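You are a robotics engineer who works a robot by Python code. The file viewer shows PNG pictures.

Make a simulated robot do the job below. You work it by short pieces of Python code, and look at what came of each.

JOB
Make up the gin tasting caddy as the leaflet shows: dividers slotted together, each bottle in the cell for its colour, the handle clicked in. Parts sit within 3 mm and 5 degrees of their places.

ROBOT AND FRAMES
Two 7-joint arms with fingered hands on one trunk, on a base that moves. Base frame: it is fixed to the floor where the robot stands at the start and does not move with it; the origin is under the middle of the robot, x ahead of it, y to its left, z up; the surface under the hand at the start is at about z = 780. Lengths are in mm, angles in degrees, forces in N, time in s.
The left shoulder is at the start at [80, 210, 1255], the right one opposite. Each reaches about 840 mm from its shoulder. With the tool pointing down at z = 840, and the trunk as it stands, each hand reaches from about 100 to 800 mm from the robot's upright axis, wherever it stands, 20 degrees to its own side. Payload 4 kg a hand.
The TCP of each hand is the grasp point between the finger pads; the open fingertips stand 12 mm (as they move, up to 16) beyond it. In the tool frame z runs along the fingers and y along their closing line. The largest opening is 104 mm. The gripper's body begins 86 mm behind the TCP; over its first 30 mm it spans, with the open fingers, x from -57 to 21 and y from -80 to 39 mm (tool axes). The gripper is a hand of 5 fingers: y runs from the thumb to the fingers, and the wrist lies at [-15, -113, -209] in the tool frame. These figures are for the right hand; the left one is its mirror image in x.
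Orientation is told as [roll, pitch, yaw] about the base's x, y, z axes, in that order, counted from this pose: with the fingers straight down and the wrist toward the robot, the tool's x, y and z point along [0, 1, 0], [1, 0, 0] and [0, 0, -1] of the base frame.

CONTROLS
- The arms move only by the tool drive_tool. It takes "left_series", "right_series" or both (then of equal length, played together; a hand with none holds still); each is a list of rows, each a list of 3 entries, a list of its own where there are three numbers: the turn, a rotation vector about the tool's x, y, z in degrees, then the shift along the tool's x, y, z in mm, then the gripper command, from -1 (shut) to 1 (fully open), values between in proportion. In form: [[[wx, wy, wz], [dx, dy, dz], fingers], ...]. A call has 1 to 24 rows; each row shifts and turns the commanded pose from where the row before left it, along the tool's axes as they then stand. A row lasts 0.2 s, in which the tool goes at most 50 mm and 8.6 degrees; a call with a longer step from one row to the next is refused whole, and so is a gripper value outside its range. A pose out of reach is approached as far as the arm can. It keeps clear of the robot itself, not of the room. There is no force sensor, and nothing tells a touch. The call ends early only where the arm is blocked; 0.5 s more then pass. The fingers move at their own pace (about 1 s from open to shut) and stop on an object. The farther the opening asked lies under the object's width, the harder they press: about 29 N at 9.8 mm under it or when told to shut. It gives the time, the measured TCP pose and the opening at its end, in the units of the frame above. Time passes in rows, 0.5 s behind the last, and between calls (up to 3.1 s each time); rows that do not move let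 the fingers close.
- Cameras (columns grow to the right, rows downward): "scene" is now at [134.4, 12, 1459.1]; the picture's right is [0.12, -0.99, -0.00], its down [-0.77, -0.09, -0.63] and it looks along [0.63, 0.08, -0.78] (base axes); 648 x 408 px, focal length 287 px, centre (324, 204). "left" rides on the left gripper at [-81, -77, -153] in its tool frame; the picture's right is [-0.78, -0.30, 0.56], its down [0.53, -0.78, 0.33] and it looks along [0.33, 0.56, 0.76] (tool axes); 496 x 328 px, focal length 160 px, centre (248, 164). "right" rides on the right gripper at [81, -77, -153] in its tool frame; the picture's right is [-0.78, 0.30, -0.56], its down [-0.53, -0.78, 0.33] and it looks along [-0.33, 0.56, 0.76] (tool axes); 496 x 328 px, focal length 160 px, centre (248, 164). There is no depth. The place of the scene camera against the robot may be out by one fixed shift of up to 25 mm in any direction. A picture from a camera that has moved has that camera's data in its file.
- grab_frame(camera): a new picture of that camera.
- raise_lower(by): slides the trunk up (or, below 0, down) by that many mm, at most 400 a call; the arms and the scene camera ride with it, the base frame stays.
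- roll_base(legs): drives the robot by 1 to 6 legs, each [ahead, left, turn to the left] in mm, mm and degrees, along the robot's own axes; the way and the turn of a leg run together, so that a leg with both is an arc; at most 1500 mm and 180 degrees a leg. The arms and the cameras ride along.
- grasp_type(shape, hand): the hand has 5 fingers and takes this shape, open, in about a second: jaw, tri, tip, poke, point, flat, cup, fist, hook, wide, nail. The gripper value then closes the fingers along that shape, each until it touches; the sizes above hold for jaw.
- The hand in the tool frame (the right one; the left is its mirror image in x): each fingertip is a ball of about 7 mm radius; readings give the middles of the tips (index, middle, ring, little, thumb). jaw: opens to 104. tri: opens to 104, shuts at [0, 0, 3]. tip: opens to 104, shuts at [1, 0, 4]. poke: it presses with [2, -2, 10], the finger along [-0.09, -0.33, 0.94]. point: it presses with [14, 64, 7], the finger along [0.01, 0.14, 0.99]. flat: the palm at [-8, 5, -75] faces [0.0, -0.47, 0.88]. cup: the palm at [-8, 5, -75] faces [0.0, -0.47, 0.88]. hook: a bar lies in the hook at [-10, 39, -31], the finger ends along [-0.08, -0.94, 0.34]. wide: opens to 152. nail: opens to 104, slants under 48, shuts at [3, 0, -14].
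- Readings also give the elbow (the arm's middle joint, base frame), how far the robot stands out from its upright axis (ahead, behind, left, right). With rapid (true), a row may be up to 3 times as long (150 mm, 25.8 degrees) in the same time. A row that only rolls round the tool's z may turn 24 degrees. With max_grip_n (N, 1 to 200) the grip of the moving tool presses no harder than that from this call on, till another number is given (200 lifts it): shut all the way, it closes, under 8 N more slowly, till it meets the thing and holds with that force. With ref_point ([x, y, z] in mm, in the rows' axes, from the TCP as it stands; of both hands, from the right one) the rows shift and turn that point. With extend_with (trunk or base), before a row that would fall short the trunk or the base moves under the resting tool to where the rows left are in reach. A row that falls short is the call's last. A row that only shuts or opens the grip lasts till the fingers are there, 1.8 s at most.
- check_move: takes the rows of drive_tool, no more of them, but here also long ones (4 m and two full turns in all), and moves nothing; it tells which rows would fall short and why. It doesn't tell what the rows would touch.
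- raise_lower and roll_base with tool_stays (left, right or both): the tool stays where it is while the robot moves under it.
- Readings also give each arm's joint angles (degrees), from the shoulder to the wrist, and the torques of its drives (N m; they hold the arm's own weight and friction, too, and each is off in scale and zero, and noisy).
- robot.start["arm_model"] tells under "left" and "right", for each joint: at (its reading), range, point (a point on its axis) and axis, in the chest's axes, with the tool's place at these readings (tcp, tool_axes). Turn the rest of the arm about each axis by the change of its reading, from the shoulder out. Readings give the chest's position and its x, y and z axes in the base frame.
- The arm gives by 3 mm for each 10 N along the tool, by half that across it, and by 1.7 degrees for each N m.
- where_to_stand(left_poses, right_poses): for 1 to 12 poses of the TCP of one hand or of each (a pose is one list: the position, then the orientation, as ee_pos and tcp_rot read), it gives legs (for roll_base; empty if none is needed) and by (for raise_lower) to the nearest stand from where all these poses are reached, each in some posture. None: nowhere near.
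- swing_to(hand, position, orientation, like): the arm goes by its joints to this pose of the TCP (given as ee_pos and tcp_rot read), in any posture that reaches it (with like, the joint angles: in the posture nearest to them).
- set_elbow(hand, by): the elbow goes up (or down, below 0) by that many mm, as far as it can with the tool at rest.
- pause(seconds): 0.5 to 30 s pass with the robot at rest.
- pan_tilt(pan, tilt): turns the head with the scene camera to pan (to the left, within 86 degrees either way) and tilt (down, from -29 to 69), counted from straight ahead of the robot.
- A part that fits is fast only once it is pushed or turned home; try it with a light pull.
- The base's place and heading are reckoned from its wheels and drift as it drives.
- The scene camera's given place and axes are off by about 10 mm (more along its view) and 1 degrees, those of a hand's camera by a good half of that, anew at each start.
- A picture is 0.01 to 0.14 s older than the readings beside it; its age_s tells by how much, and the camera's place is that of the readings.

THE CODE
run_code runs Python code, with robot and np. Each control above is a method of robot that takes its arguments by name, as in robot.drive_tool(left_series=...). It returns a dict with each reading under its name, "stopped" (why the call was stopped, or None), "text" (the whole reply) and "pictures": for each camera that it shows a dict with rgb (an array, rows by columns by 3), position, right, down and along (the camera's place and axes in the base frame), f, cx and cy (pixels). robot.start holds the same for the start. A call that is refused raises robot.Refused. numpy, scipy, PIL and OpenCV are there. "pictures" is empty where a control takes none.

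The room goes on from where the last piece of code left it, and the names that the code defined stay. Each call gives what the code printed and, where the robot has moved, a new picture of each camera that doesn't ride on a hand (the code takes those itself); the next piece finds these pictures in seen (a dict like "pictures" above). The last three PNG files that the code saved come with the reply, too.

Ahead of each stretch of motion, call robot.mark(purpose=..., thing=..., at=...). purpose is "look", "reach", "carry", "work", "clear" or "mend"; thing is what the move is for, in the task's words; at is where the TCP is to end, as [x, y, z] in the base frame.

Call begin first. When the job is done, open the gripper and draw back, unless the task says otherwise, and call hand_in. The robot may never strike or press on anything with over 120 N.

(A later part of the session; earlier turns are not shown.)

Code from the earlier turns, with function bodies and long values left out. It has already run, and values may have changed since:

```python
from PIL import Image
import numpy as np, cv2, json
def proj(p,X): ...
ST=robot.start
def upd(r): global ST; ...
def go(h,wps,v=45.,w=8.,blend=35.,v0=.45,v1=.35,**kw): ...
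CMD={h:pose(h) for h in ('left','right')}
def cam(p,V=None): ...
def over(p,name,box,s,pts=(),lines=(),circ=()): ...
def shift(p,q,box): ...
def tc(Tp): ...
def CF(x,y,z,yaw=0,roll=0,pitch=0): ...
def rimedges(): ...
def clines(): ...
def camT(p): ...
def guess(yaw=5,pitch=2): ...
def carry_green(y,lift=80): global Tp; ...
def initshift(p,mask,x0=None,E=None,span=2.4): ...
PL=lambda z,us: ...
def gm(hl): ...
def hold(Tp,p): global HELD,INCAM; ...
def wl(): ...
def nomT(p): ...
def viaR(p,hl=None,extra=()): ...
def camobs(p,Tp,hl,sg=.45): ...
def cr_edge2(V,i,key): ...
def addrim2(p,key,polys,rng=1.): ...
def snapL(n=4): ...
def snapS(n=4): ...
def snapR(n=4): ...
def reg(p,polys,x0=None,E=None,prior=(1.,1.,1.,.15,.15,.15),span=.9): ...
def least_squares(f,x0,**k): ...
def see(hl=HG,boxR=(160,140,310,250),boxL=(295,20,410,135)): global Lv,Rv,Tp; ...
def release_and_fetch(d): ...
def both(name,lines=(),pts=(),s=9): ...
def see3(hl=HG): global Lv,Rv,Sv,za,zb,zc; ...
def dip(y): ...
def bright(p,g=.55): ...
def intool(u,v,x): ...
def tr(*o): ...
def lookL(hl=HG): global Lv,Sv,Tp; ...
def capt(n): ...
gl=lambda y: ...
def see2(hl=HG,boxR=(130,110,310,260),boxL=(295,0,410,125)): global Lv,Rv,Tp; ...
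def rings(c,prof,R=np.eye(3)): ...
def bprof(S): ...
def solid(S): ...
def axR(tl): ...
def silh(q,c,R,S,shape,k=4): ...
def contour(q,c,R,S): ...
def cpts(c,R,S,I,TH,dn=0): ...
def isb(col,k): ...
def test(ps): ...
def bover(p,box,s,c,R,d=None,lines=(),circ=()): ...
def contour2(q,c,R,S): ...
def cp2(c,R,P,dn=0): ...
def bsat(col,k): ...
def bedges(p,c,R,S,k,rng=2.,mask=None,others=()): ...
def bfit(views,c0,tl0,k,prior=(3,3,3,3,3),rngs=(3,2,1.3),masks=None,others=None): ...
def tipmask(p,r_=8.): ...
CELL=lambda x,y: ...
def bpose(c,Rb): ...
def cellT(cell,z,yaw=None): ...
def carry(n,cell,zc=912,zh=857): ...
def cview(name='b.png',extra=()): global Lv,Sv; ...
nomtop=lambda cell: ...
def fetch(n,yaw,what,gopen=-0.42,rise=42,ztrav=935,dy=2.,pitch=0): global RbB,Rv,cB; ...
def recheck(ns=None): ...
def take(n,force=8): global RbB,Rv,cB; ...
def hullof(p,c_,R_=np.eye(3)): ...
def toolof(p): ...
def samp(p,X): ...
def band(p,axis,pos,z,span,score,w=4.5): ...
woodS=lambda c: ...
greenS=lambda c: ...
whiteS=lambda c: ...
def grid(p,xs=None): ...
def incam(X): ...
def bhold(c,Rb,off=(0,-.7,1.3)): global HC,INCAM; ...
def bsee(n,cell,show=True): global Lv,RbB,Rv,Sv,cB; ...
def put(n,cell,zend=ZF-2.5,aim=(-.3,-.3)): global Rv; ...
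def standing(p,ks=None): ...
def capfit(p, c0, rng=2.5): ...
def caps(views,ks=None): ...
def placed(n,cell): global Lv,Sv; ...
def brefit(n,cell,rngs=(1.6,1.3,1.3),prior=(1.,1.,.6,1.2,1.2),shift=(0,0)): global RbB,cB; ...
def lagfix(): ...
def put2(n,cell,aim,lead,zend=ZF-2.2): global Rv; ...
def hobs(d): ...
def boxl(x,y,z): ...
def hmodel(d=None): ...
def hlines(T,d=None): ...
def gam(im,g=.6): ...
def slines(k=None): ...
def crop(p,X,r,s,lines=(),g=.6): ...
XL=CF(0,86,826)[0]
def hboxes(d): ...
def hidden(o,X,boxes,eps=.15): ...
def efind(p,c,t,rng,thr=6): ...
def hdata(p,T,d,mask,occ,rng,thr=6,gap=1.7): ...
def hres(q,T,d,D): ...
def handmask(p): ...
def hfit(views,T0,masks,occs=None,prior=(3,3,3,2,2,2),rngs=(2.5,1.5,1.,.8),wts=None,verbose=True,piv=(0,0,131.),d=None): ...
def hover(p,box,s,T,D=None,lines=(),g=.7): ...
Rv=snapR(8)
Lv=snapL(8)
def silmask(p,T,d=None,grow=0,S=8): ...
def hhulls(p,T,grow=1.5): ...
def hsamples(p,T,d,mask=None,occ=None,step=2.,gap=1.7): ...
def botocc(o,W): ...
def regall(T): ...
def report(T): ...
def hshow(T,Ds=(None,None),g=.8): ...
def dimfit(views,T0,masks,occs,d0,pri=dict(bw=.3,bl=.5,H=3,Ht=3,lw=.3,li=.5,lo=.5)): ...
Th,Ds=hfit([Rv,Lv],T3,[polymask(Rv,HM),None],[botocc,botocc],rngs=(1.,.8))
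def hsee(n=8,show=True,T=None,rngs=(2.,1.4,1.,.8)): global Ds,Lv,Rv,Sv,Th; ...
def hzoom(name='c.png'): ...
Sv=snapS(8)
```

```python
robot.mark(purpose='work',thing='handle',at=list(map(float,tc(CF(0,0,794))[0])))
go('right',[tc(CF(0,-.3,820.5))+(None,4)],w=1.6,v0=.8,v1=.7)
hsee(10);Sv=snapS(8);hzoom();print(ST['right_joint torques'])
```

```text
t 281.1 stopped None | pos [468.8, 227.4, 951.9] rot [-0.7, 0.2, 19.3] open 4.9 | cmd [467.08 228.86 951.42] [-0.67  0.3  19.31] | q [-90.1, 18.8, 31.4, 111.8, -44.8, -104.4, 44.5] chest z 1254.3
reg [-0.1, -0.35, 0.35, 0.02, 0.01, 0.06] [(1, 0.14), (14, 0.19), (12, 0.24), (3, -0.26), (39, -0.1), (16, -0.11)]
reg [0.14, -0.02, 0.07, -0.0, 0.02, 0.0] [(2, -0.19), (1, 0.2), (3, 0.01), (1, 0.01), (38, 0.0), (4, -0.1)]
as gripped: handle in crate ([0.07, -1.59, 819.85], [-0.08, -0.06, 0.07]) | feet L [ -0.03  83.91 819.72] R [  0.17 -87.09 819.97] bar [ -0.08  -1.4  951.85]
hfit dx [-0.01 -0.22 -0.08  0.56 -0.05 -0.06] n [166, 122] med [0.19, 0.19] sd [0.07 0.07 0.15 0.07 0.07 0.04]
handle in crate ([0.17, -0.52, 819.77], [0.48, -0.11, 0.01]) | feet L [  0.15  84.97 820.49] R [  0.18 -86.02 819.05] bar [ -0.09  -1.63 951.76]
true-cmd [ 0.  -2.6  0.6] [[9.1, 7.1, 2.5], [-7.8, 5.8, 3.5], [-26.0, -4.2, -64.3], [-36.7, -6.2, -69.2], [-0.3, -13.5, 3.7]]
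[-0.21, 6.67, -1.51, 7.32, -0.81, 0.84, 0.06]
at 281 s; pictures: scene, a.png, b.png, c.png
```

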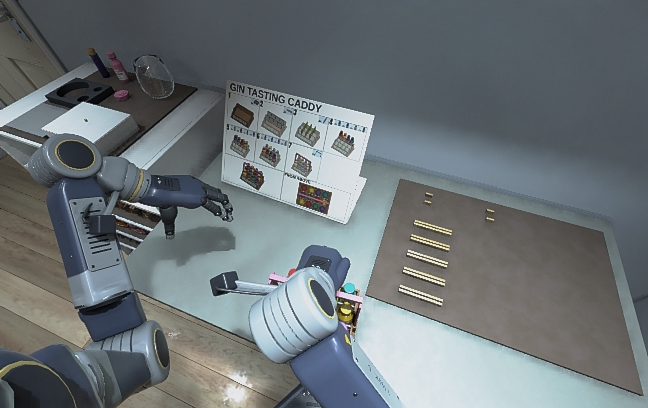

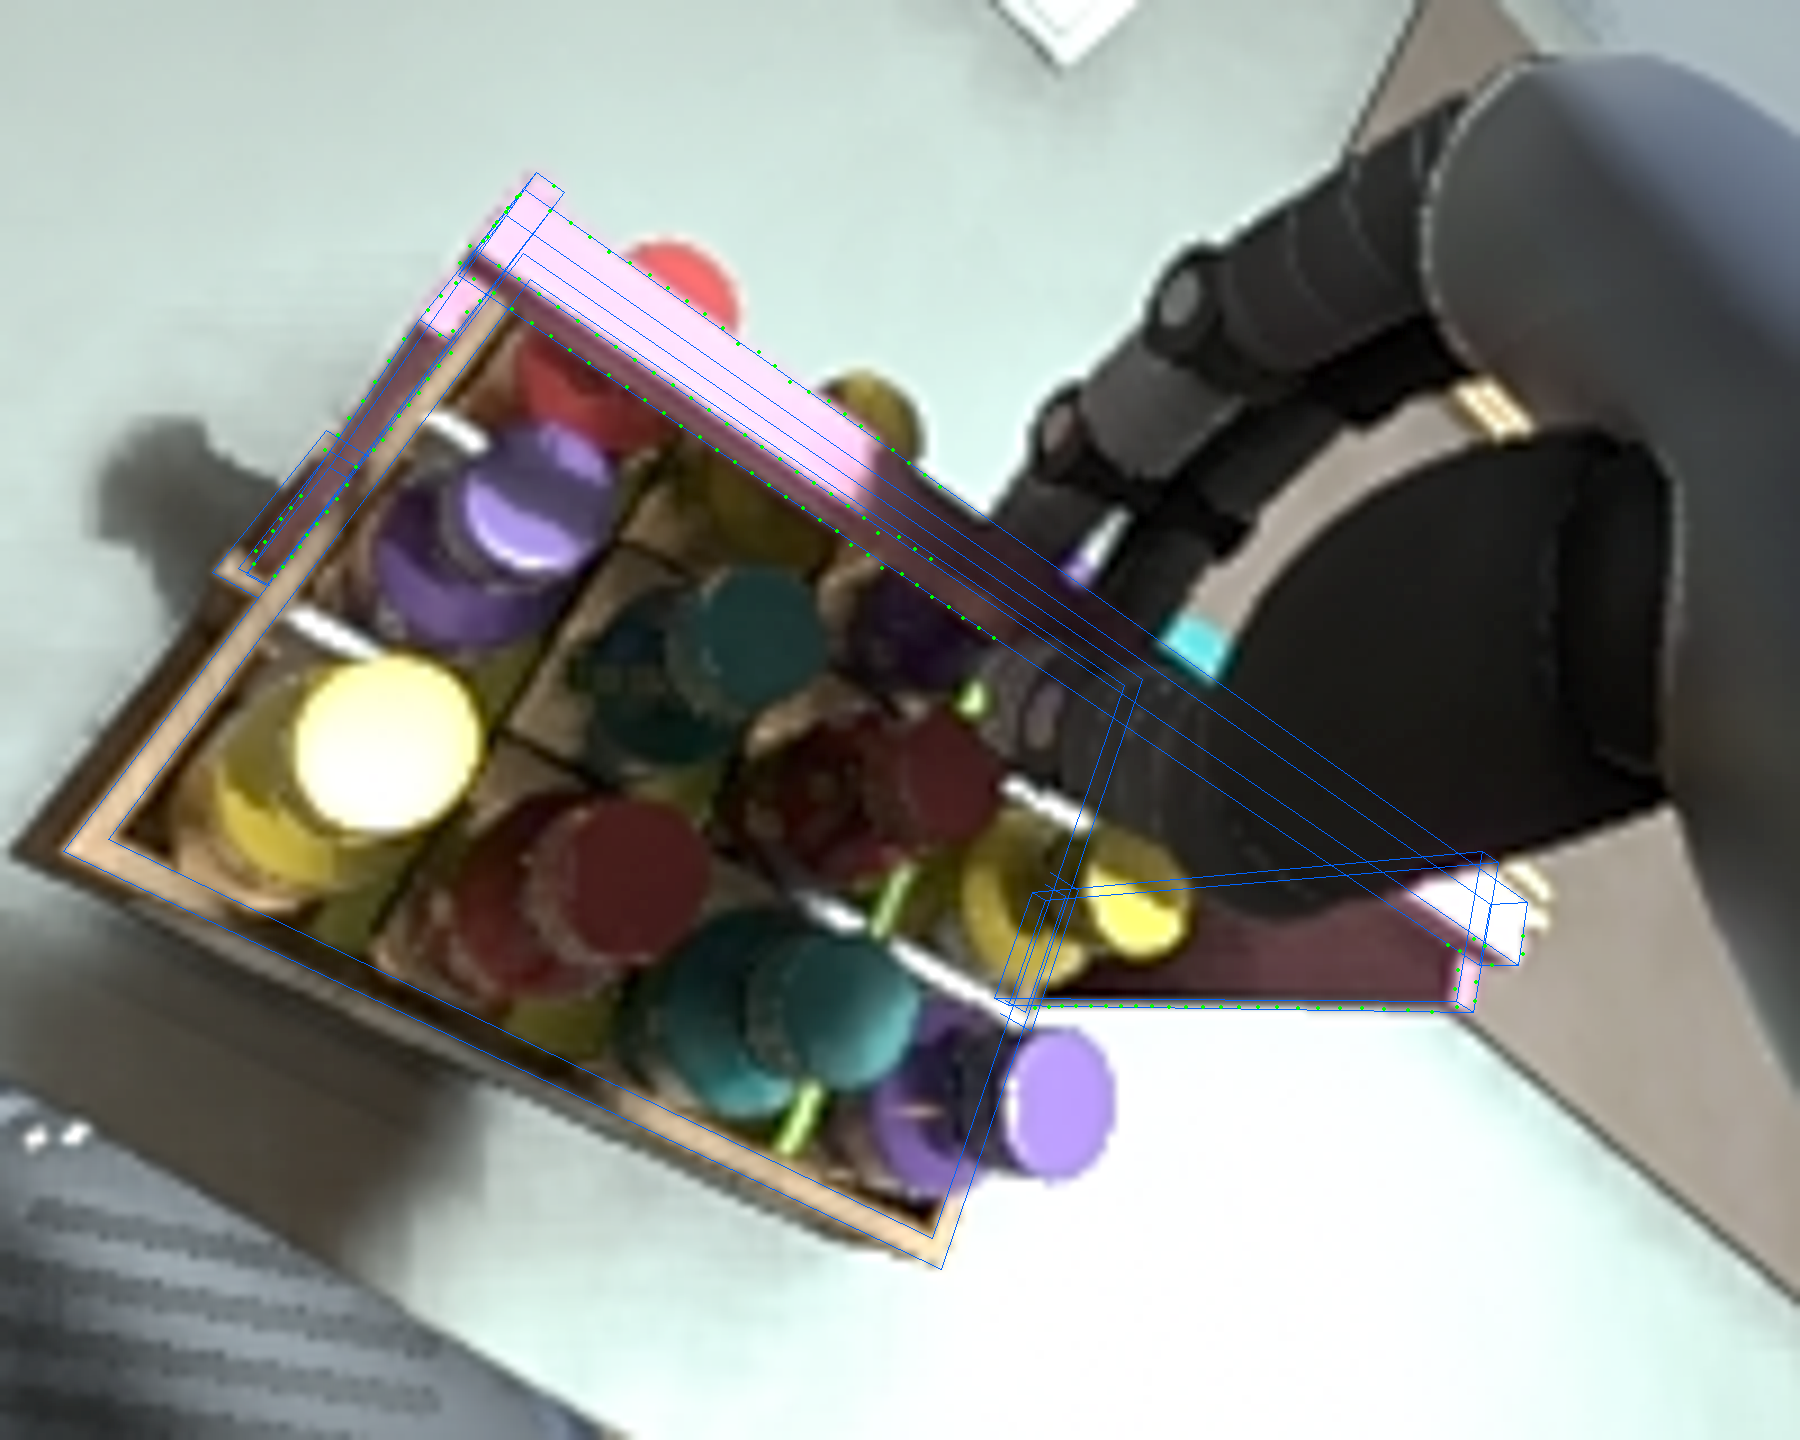

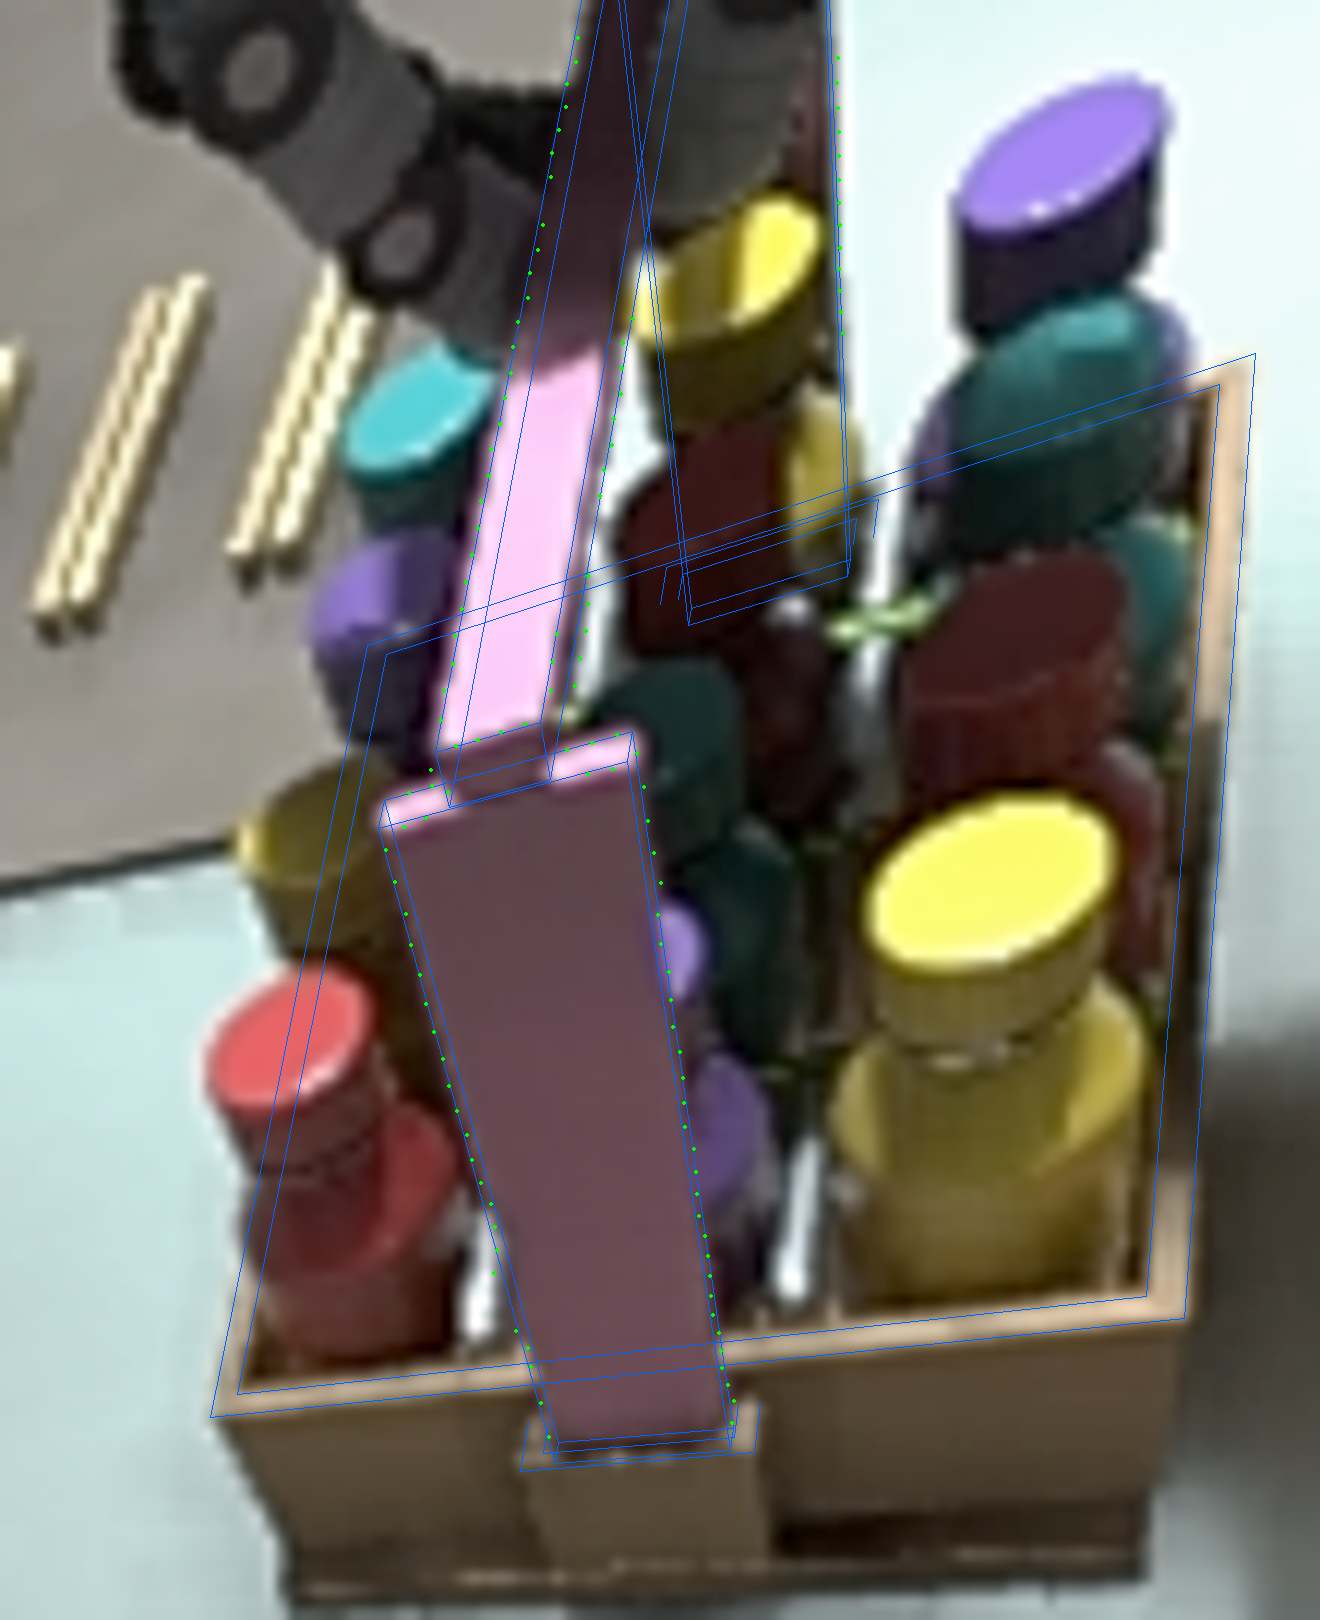

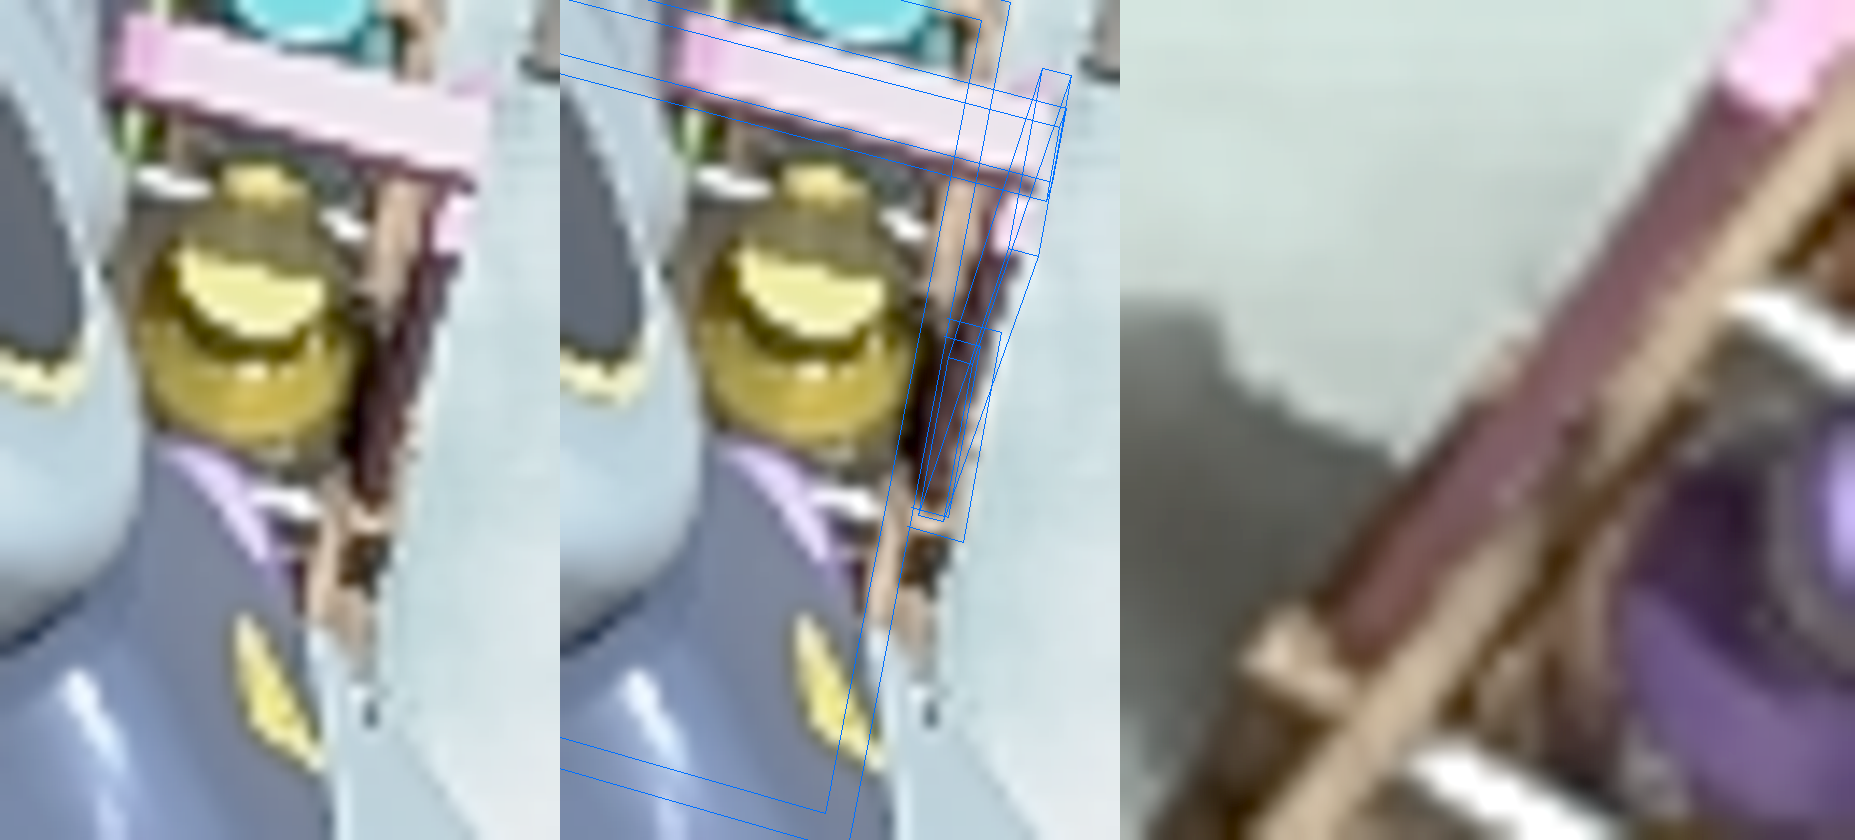

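```python
tq0=ST['right_joint torques']
go('right',[tc(CF(0,1.0,812))+(None,5),tc(CF(0,1.0,794.5))+(None,5)],w=1.6,v0=.8,v1=.6,blend=2)
hsee(10);Sv=snapS(8);hzoom();print(tq0,ST['right_joint torques'])
```

```text
t 282.7 stopped None | pos [467.0, 227.6, 926.8] rot [-0.7, 0.2, 19.3] open 4.4 | cmd [466.69 230.1  925.42] [-0.67  0.3  19.31] | q [-90.8, 15.1, 31.6, 109.6, -42.3, -101.1, 49.2] chest z 1254.4
reg [0.16, 1.23, 0.29, -0.08, 0.03, 0.02] [(9, 0.21), (14, 0.2), (2, -0.09), (31, -0.01), (15, -0.2)]
reg [0.1, -0.03, 0.02, 0.0, 0.01, 0.0] [(2, -0.15), (1, 0.1), (1, 0.19), (3, 0.0), (1, 0.01), (38, -0.0), (4, -0.06)]
as gripped: handle in crate ([-0.27, -0.09, 794.89], [-0.18, 0.05, 0.07]) | feet L [ -0.37  85.41 794.63] R [ -0.16 -85.59 795.16] bar [ -0.15   0.32 926.89]
hfit dx [-0.61  1.04  0.17 -0.26 -0.68 -0.23] n [127, 84] med [0.13, 0.25] sd [0.09 0.1  0.18 0.09 0.11 0.05]
handle in crate ([0.67, 0.36, 795.07], [-0.44, -0.63, -0.16]) | feet L [  0.92  85.85 794.42] R [  0.43 -85.14 795.72] bar [ -0.78   1.36 927.06]
true-cmd [-0.1 -2.2  1.6] [[9.1, 7.1, 2.5], [-6.3, 5.7, 2.9], [-26.0, -4.2, -64.3], [-36.7, -6.2, -69.2], [1.5, -12.3, 3.2]]
[-0.21, 6.67, -1.51, 7.32, -0.81, 0.84, 0.06] [-0.16, 5.84, -1.43, 6.99, -0.43, 0.63, 0.04]
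at 283 s; pictures: scene, a.png, b.png, c.png
```

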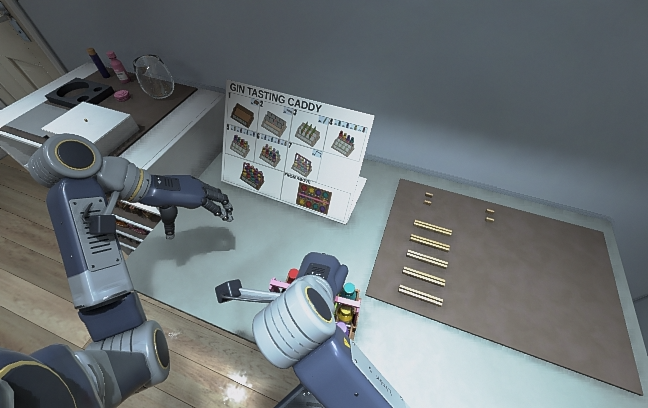

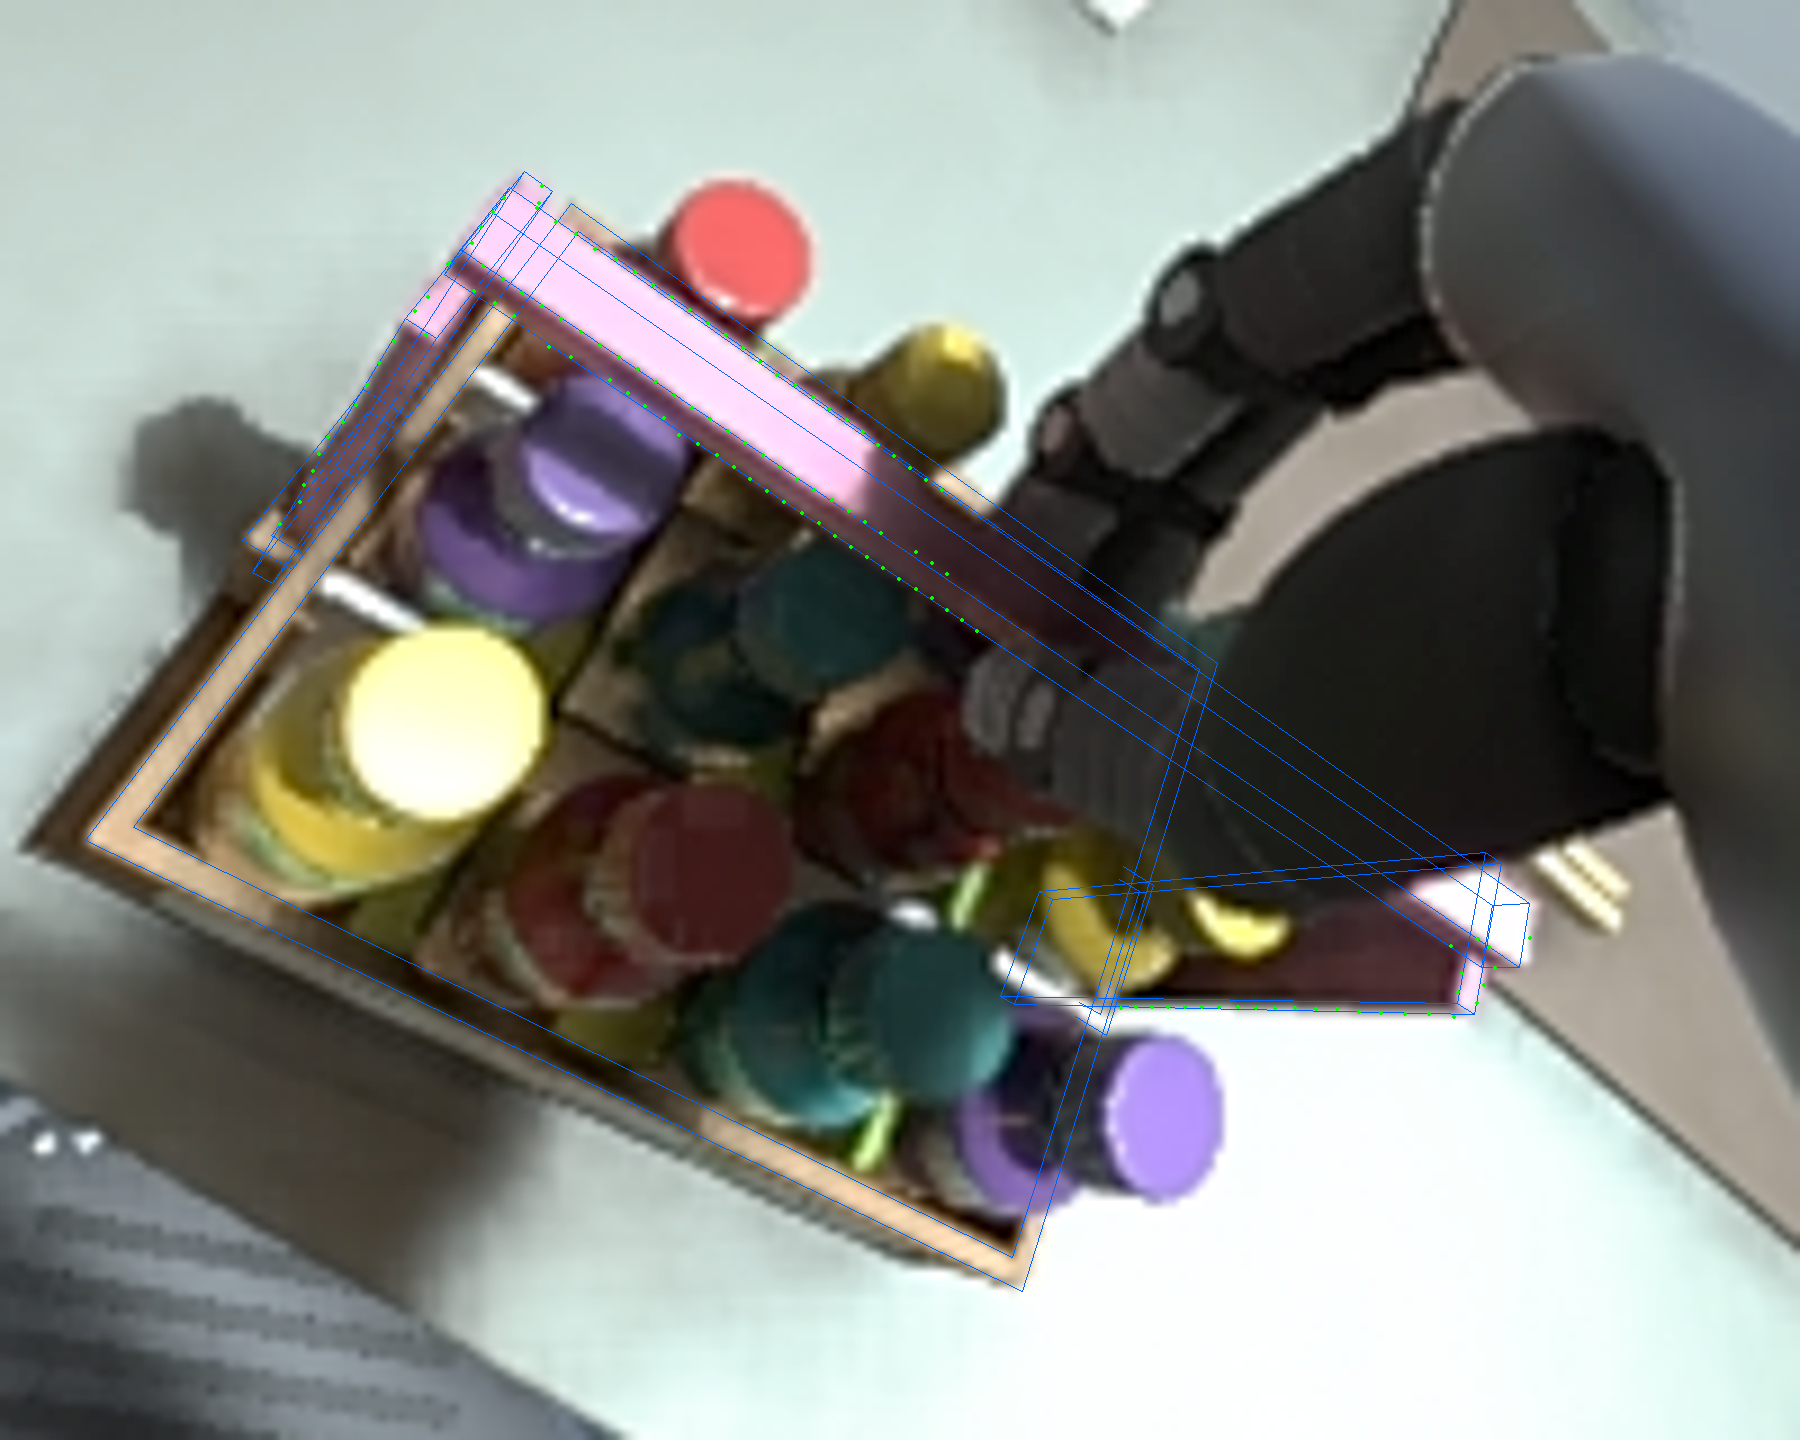

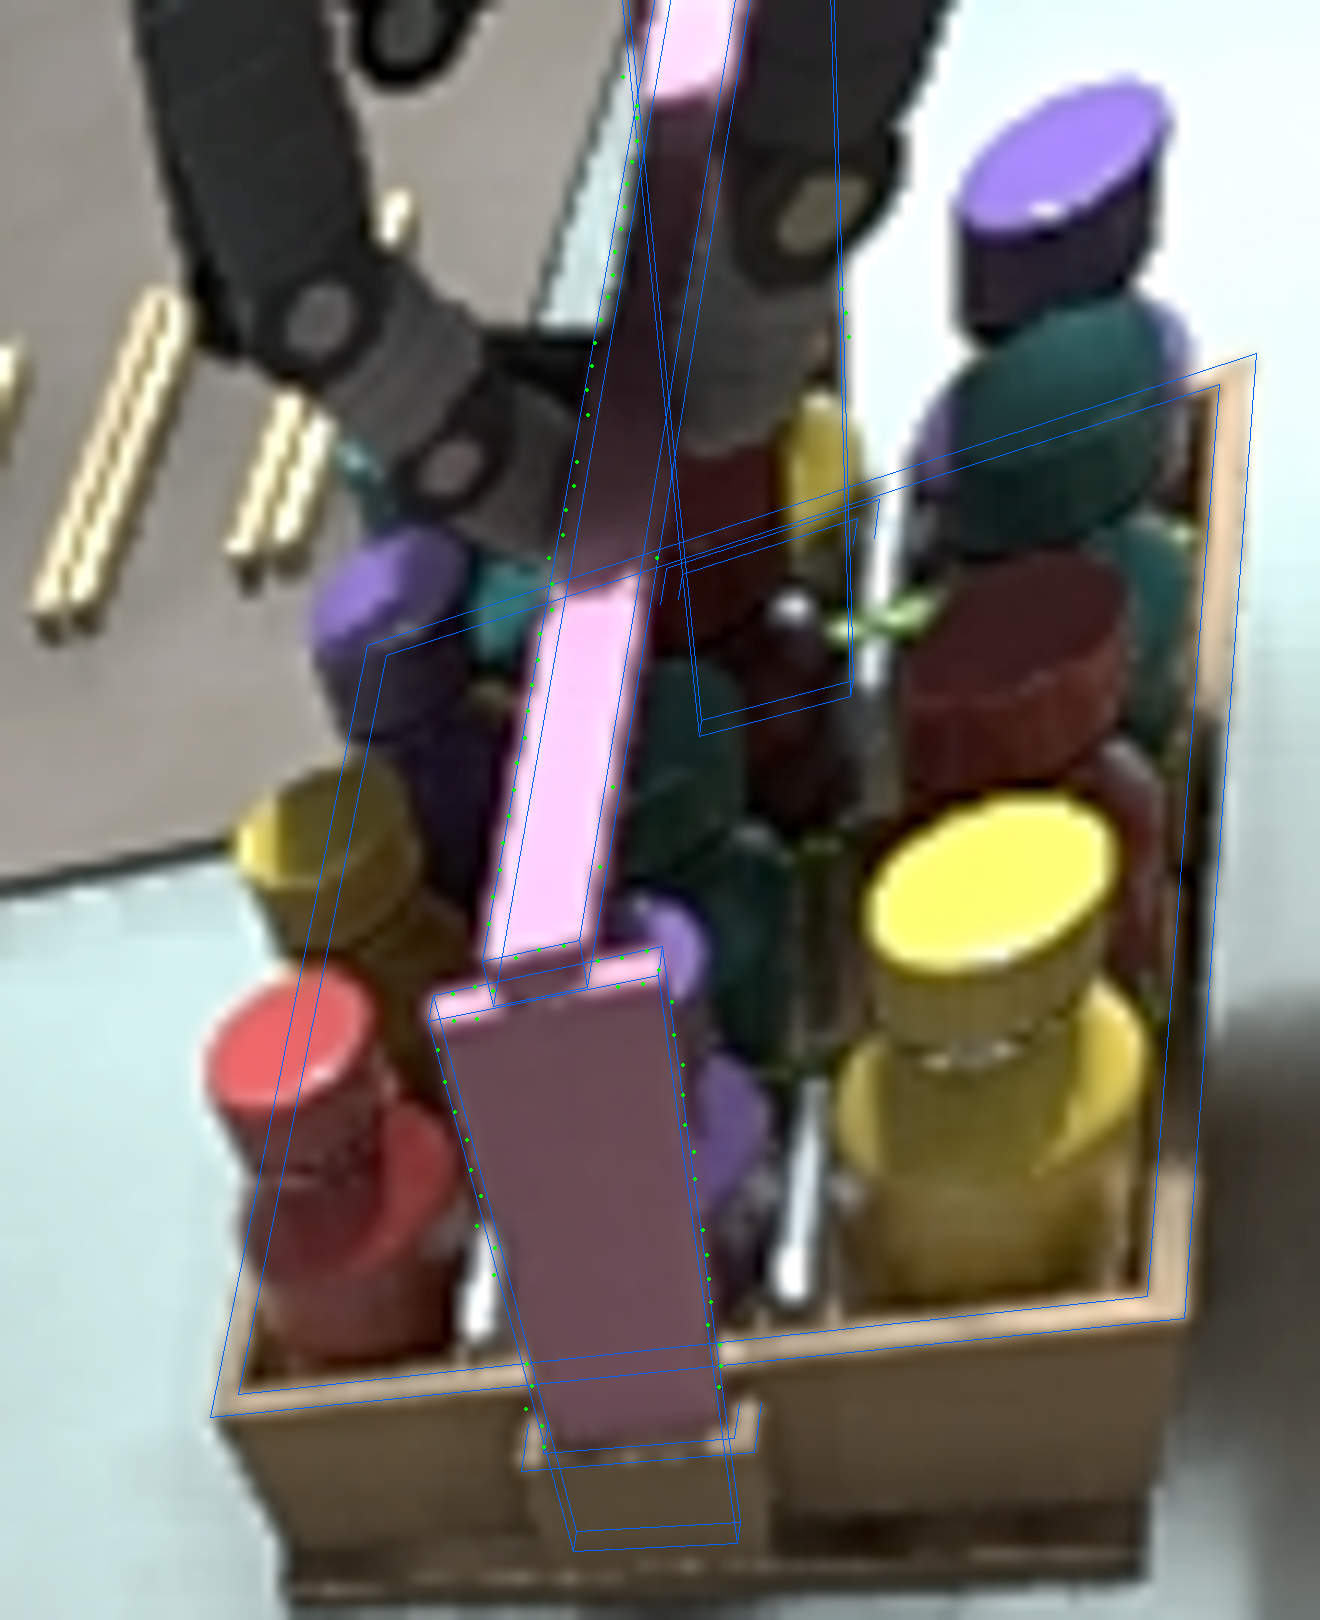

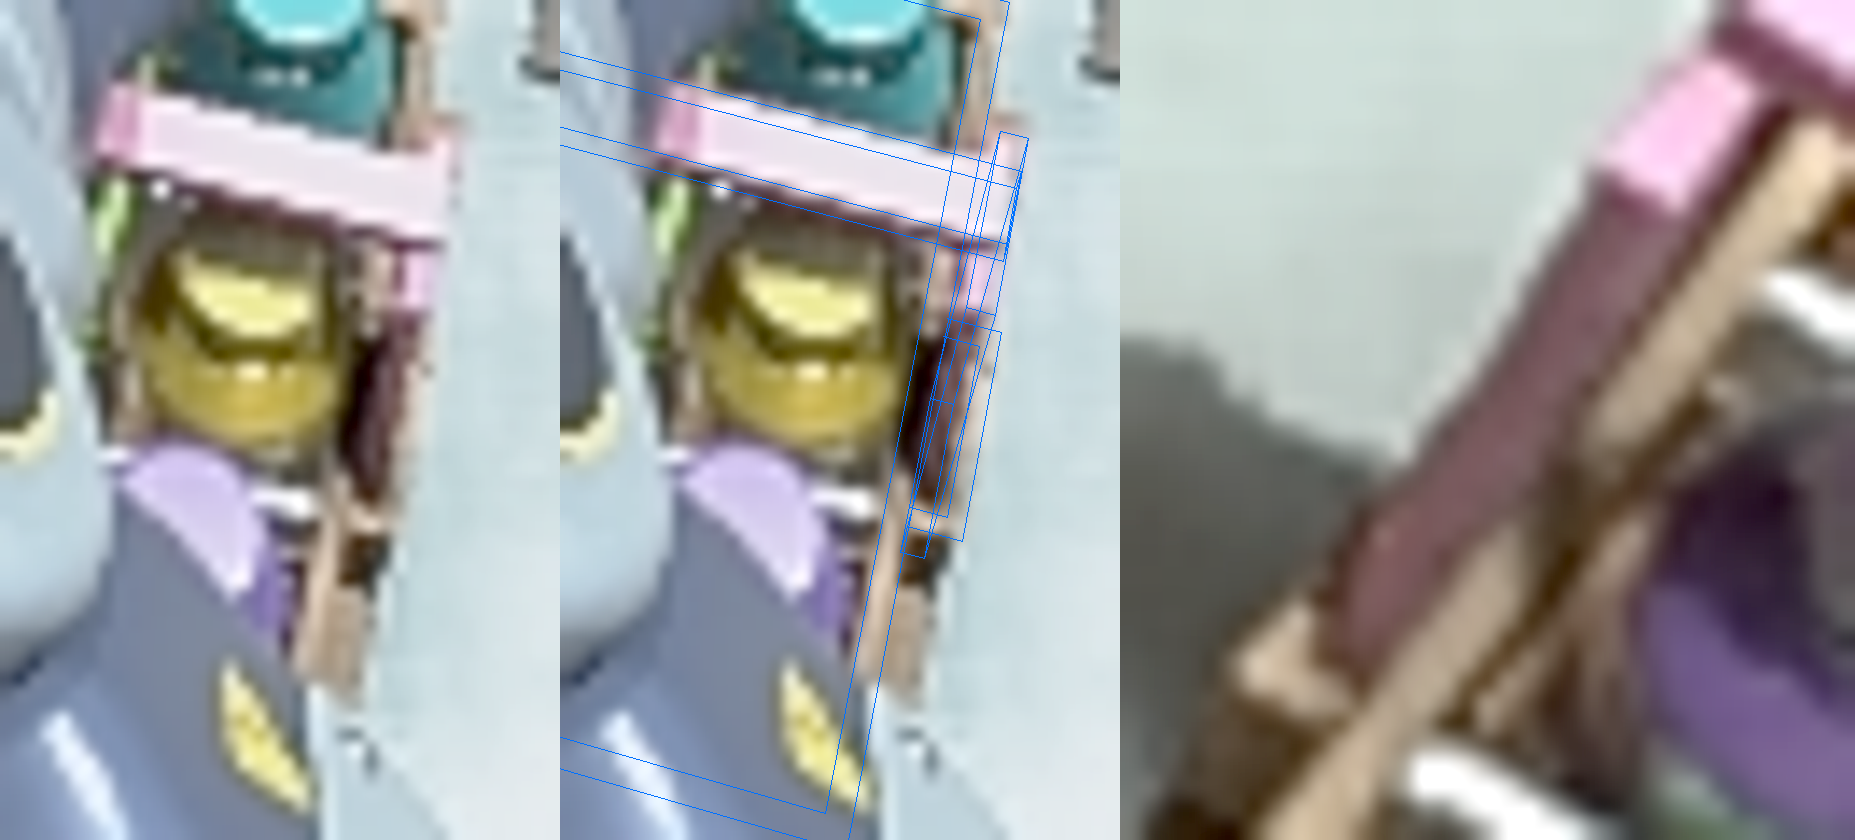

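```python
T_seat0=Th;L_a=Lv;R_a=Rv;tq1=ST['right_joint torques'];hold(Th,Rv);P1=CMD['right'][0].copy()
robot.mark(purpose='work',thing='handle',at=list(map(float,P1-[0,0,6])))
go('right',[(P1+[0,0,-6],None,None,2.5)],v0=.9,v1=.8)
hsee(10,T=T_seat0);print(tq1,ST['right_joint torques'])
def diffL(a,b,name='c.png',box=(295,0,395,135)):
    Image.fromarray(np.uint8(np.clip(128+2*(b['rgb'].astype(float)-a['rgb']),0,255))).crop(box).resize(((box[2]-box[0])*10,(box[3]-box[1])*10),Image.BICUBIC).save(name)
diffL(L_a,Lv)
```

```text
in tool ([0.07, 1.38, -131.73], [0.27, -0.81, -2.06])
t 283.4 stopped None | pos [469.4, 227.8, 923.8] rot [-0.6, 0.1, 19.2] open 4.5 | cmd [466.69 230.1  919.42] [-0.67  0.3  19.31] | q [-90.8, 14.8, 31.7, 109.3, -42.0, -100.6, 49.7] chest z 1253.8
reg [-0.12, 0.14, 0.24, -0.06, 0.02, 0.15] [(1, -0.21), (11, 0.21), (13, 0.2), (3, -0.01), (37, -0.09), (16, -0.2)]
reg [0.15, -0.15, 0.02, 0.02, 0.03, 0.0] [(2, -0.09), (1, 0.18), (4, -0.04), (1, 0.02), (38, -0.0), (4, -0.12)]
as gripped: handle in crate ([0.67, 0.36, 795.07], [-0.44, -0.63, -0.16]) | feet L [  0.92  85.85 794.42] R [  0.43 -85.14 795.72] bar [ -0.78   1.36 927.06]
hfit dx [ 1.06 -1.58 -2.44  0.69  0.7   0.03] n [136, 88] med [0.17, 0.18] sd [0.08 0.09 0.18 0.09 0.12 0.04]
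handle in crate ([0.17, 0.33, 792.64], [0.25, 0.06, -0.13]) | feet L [  0.36  85.82 793.02] R [ -0.02 -85.17 792.27] bar [  0.32  -0.25 924.64]
true-cmd [ 1.  -3.1  4.4] [[9.6, 6.8, 4.1], [-6.3, 5.7, 2.9], [-26.0, -4.2, -64.3], [-36.7, -6.2, -69.2], [1.5, -12.3, 3.2]]
[-0.16, 5.84, -1.43, 6.99, -0.43, 0.63, 0.04] [-1.17, 5.1, -1.9, 4.66, 1.15, 0.74, 0.11]
at 283 s; pictures: scene, a.png, b.png, c.png
```

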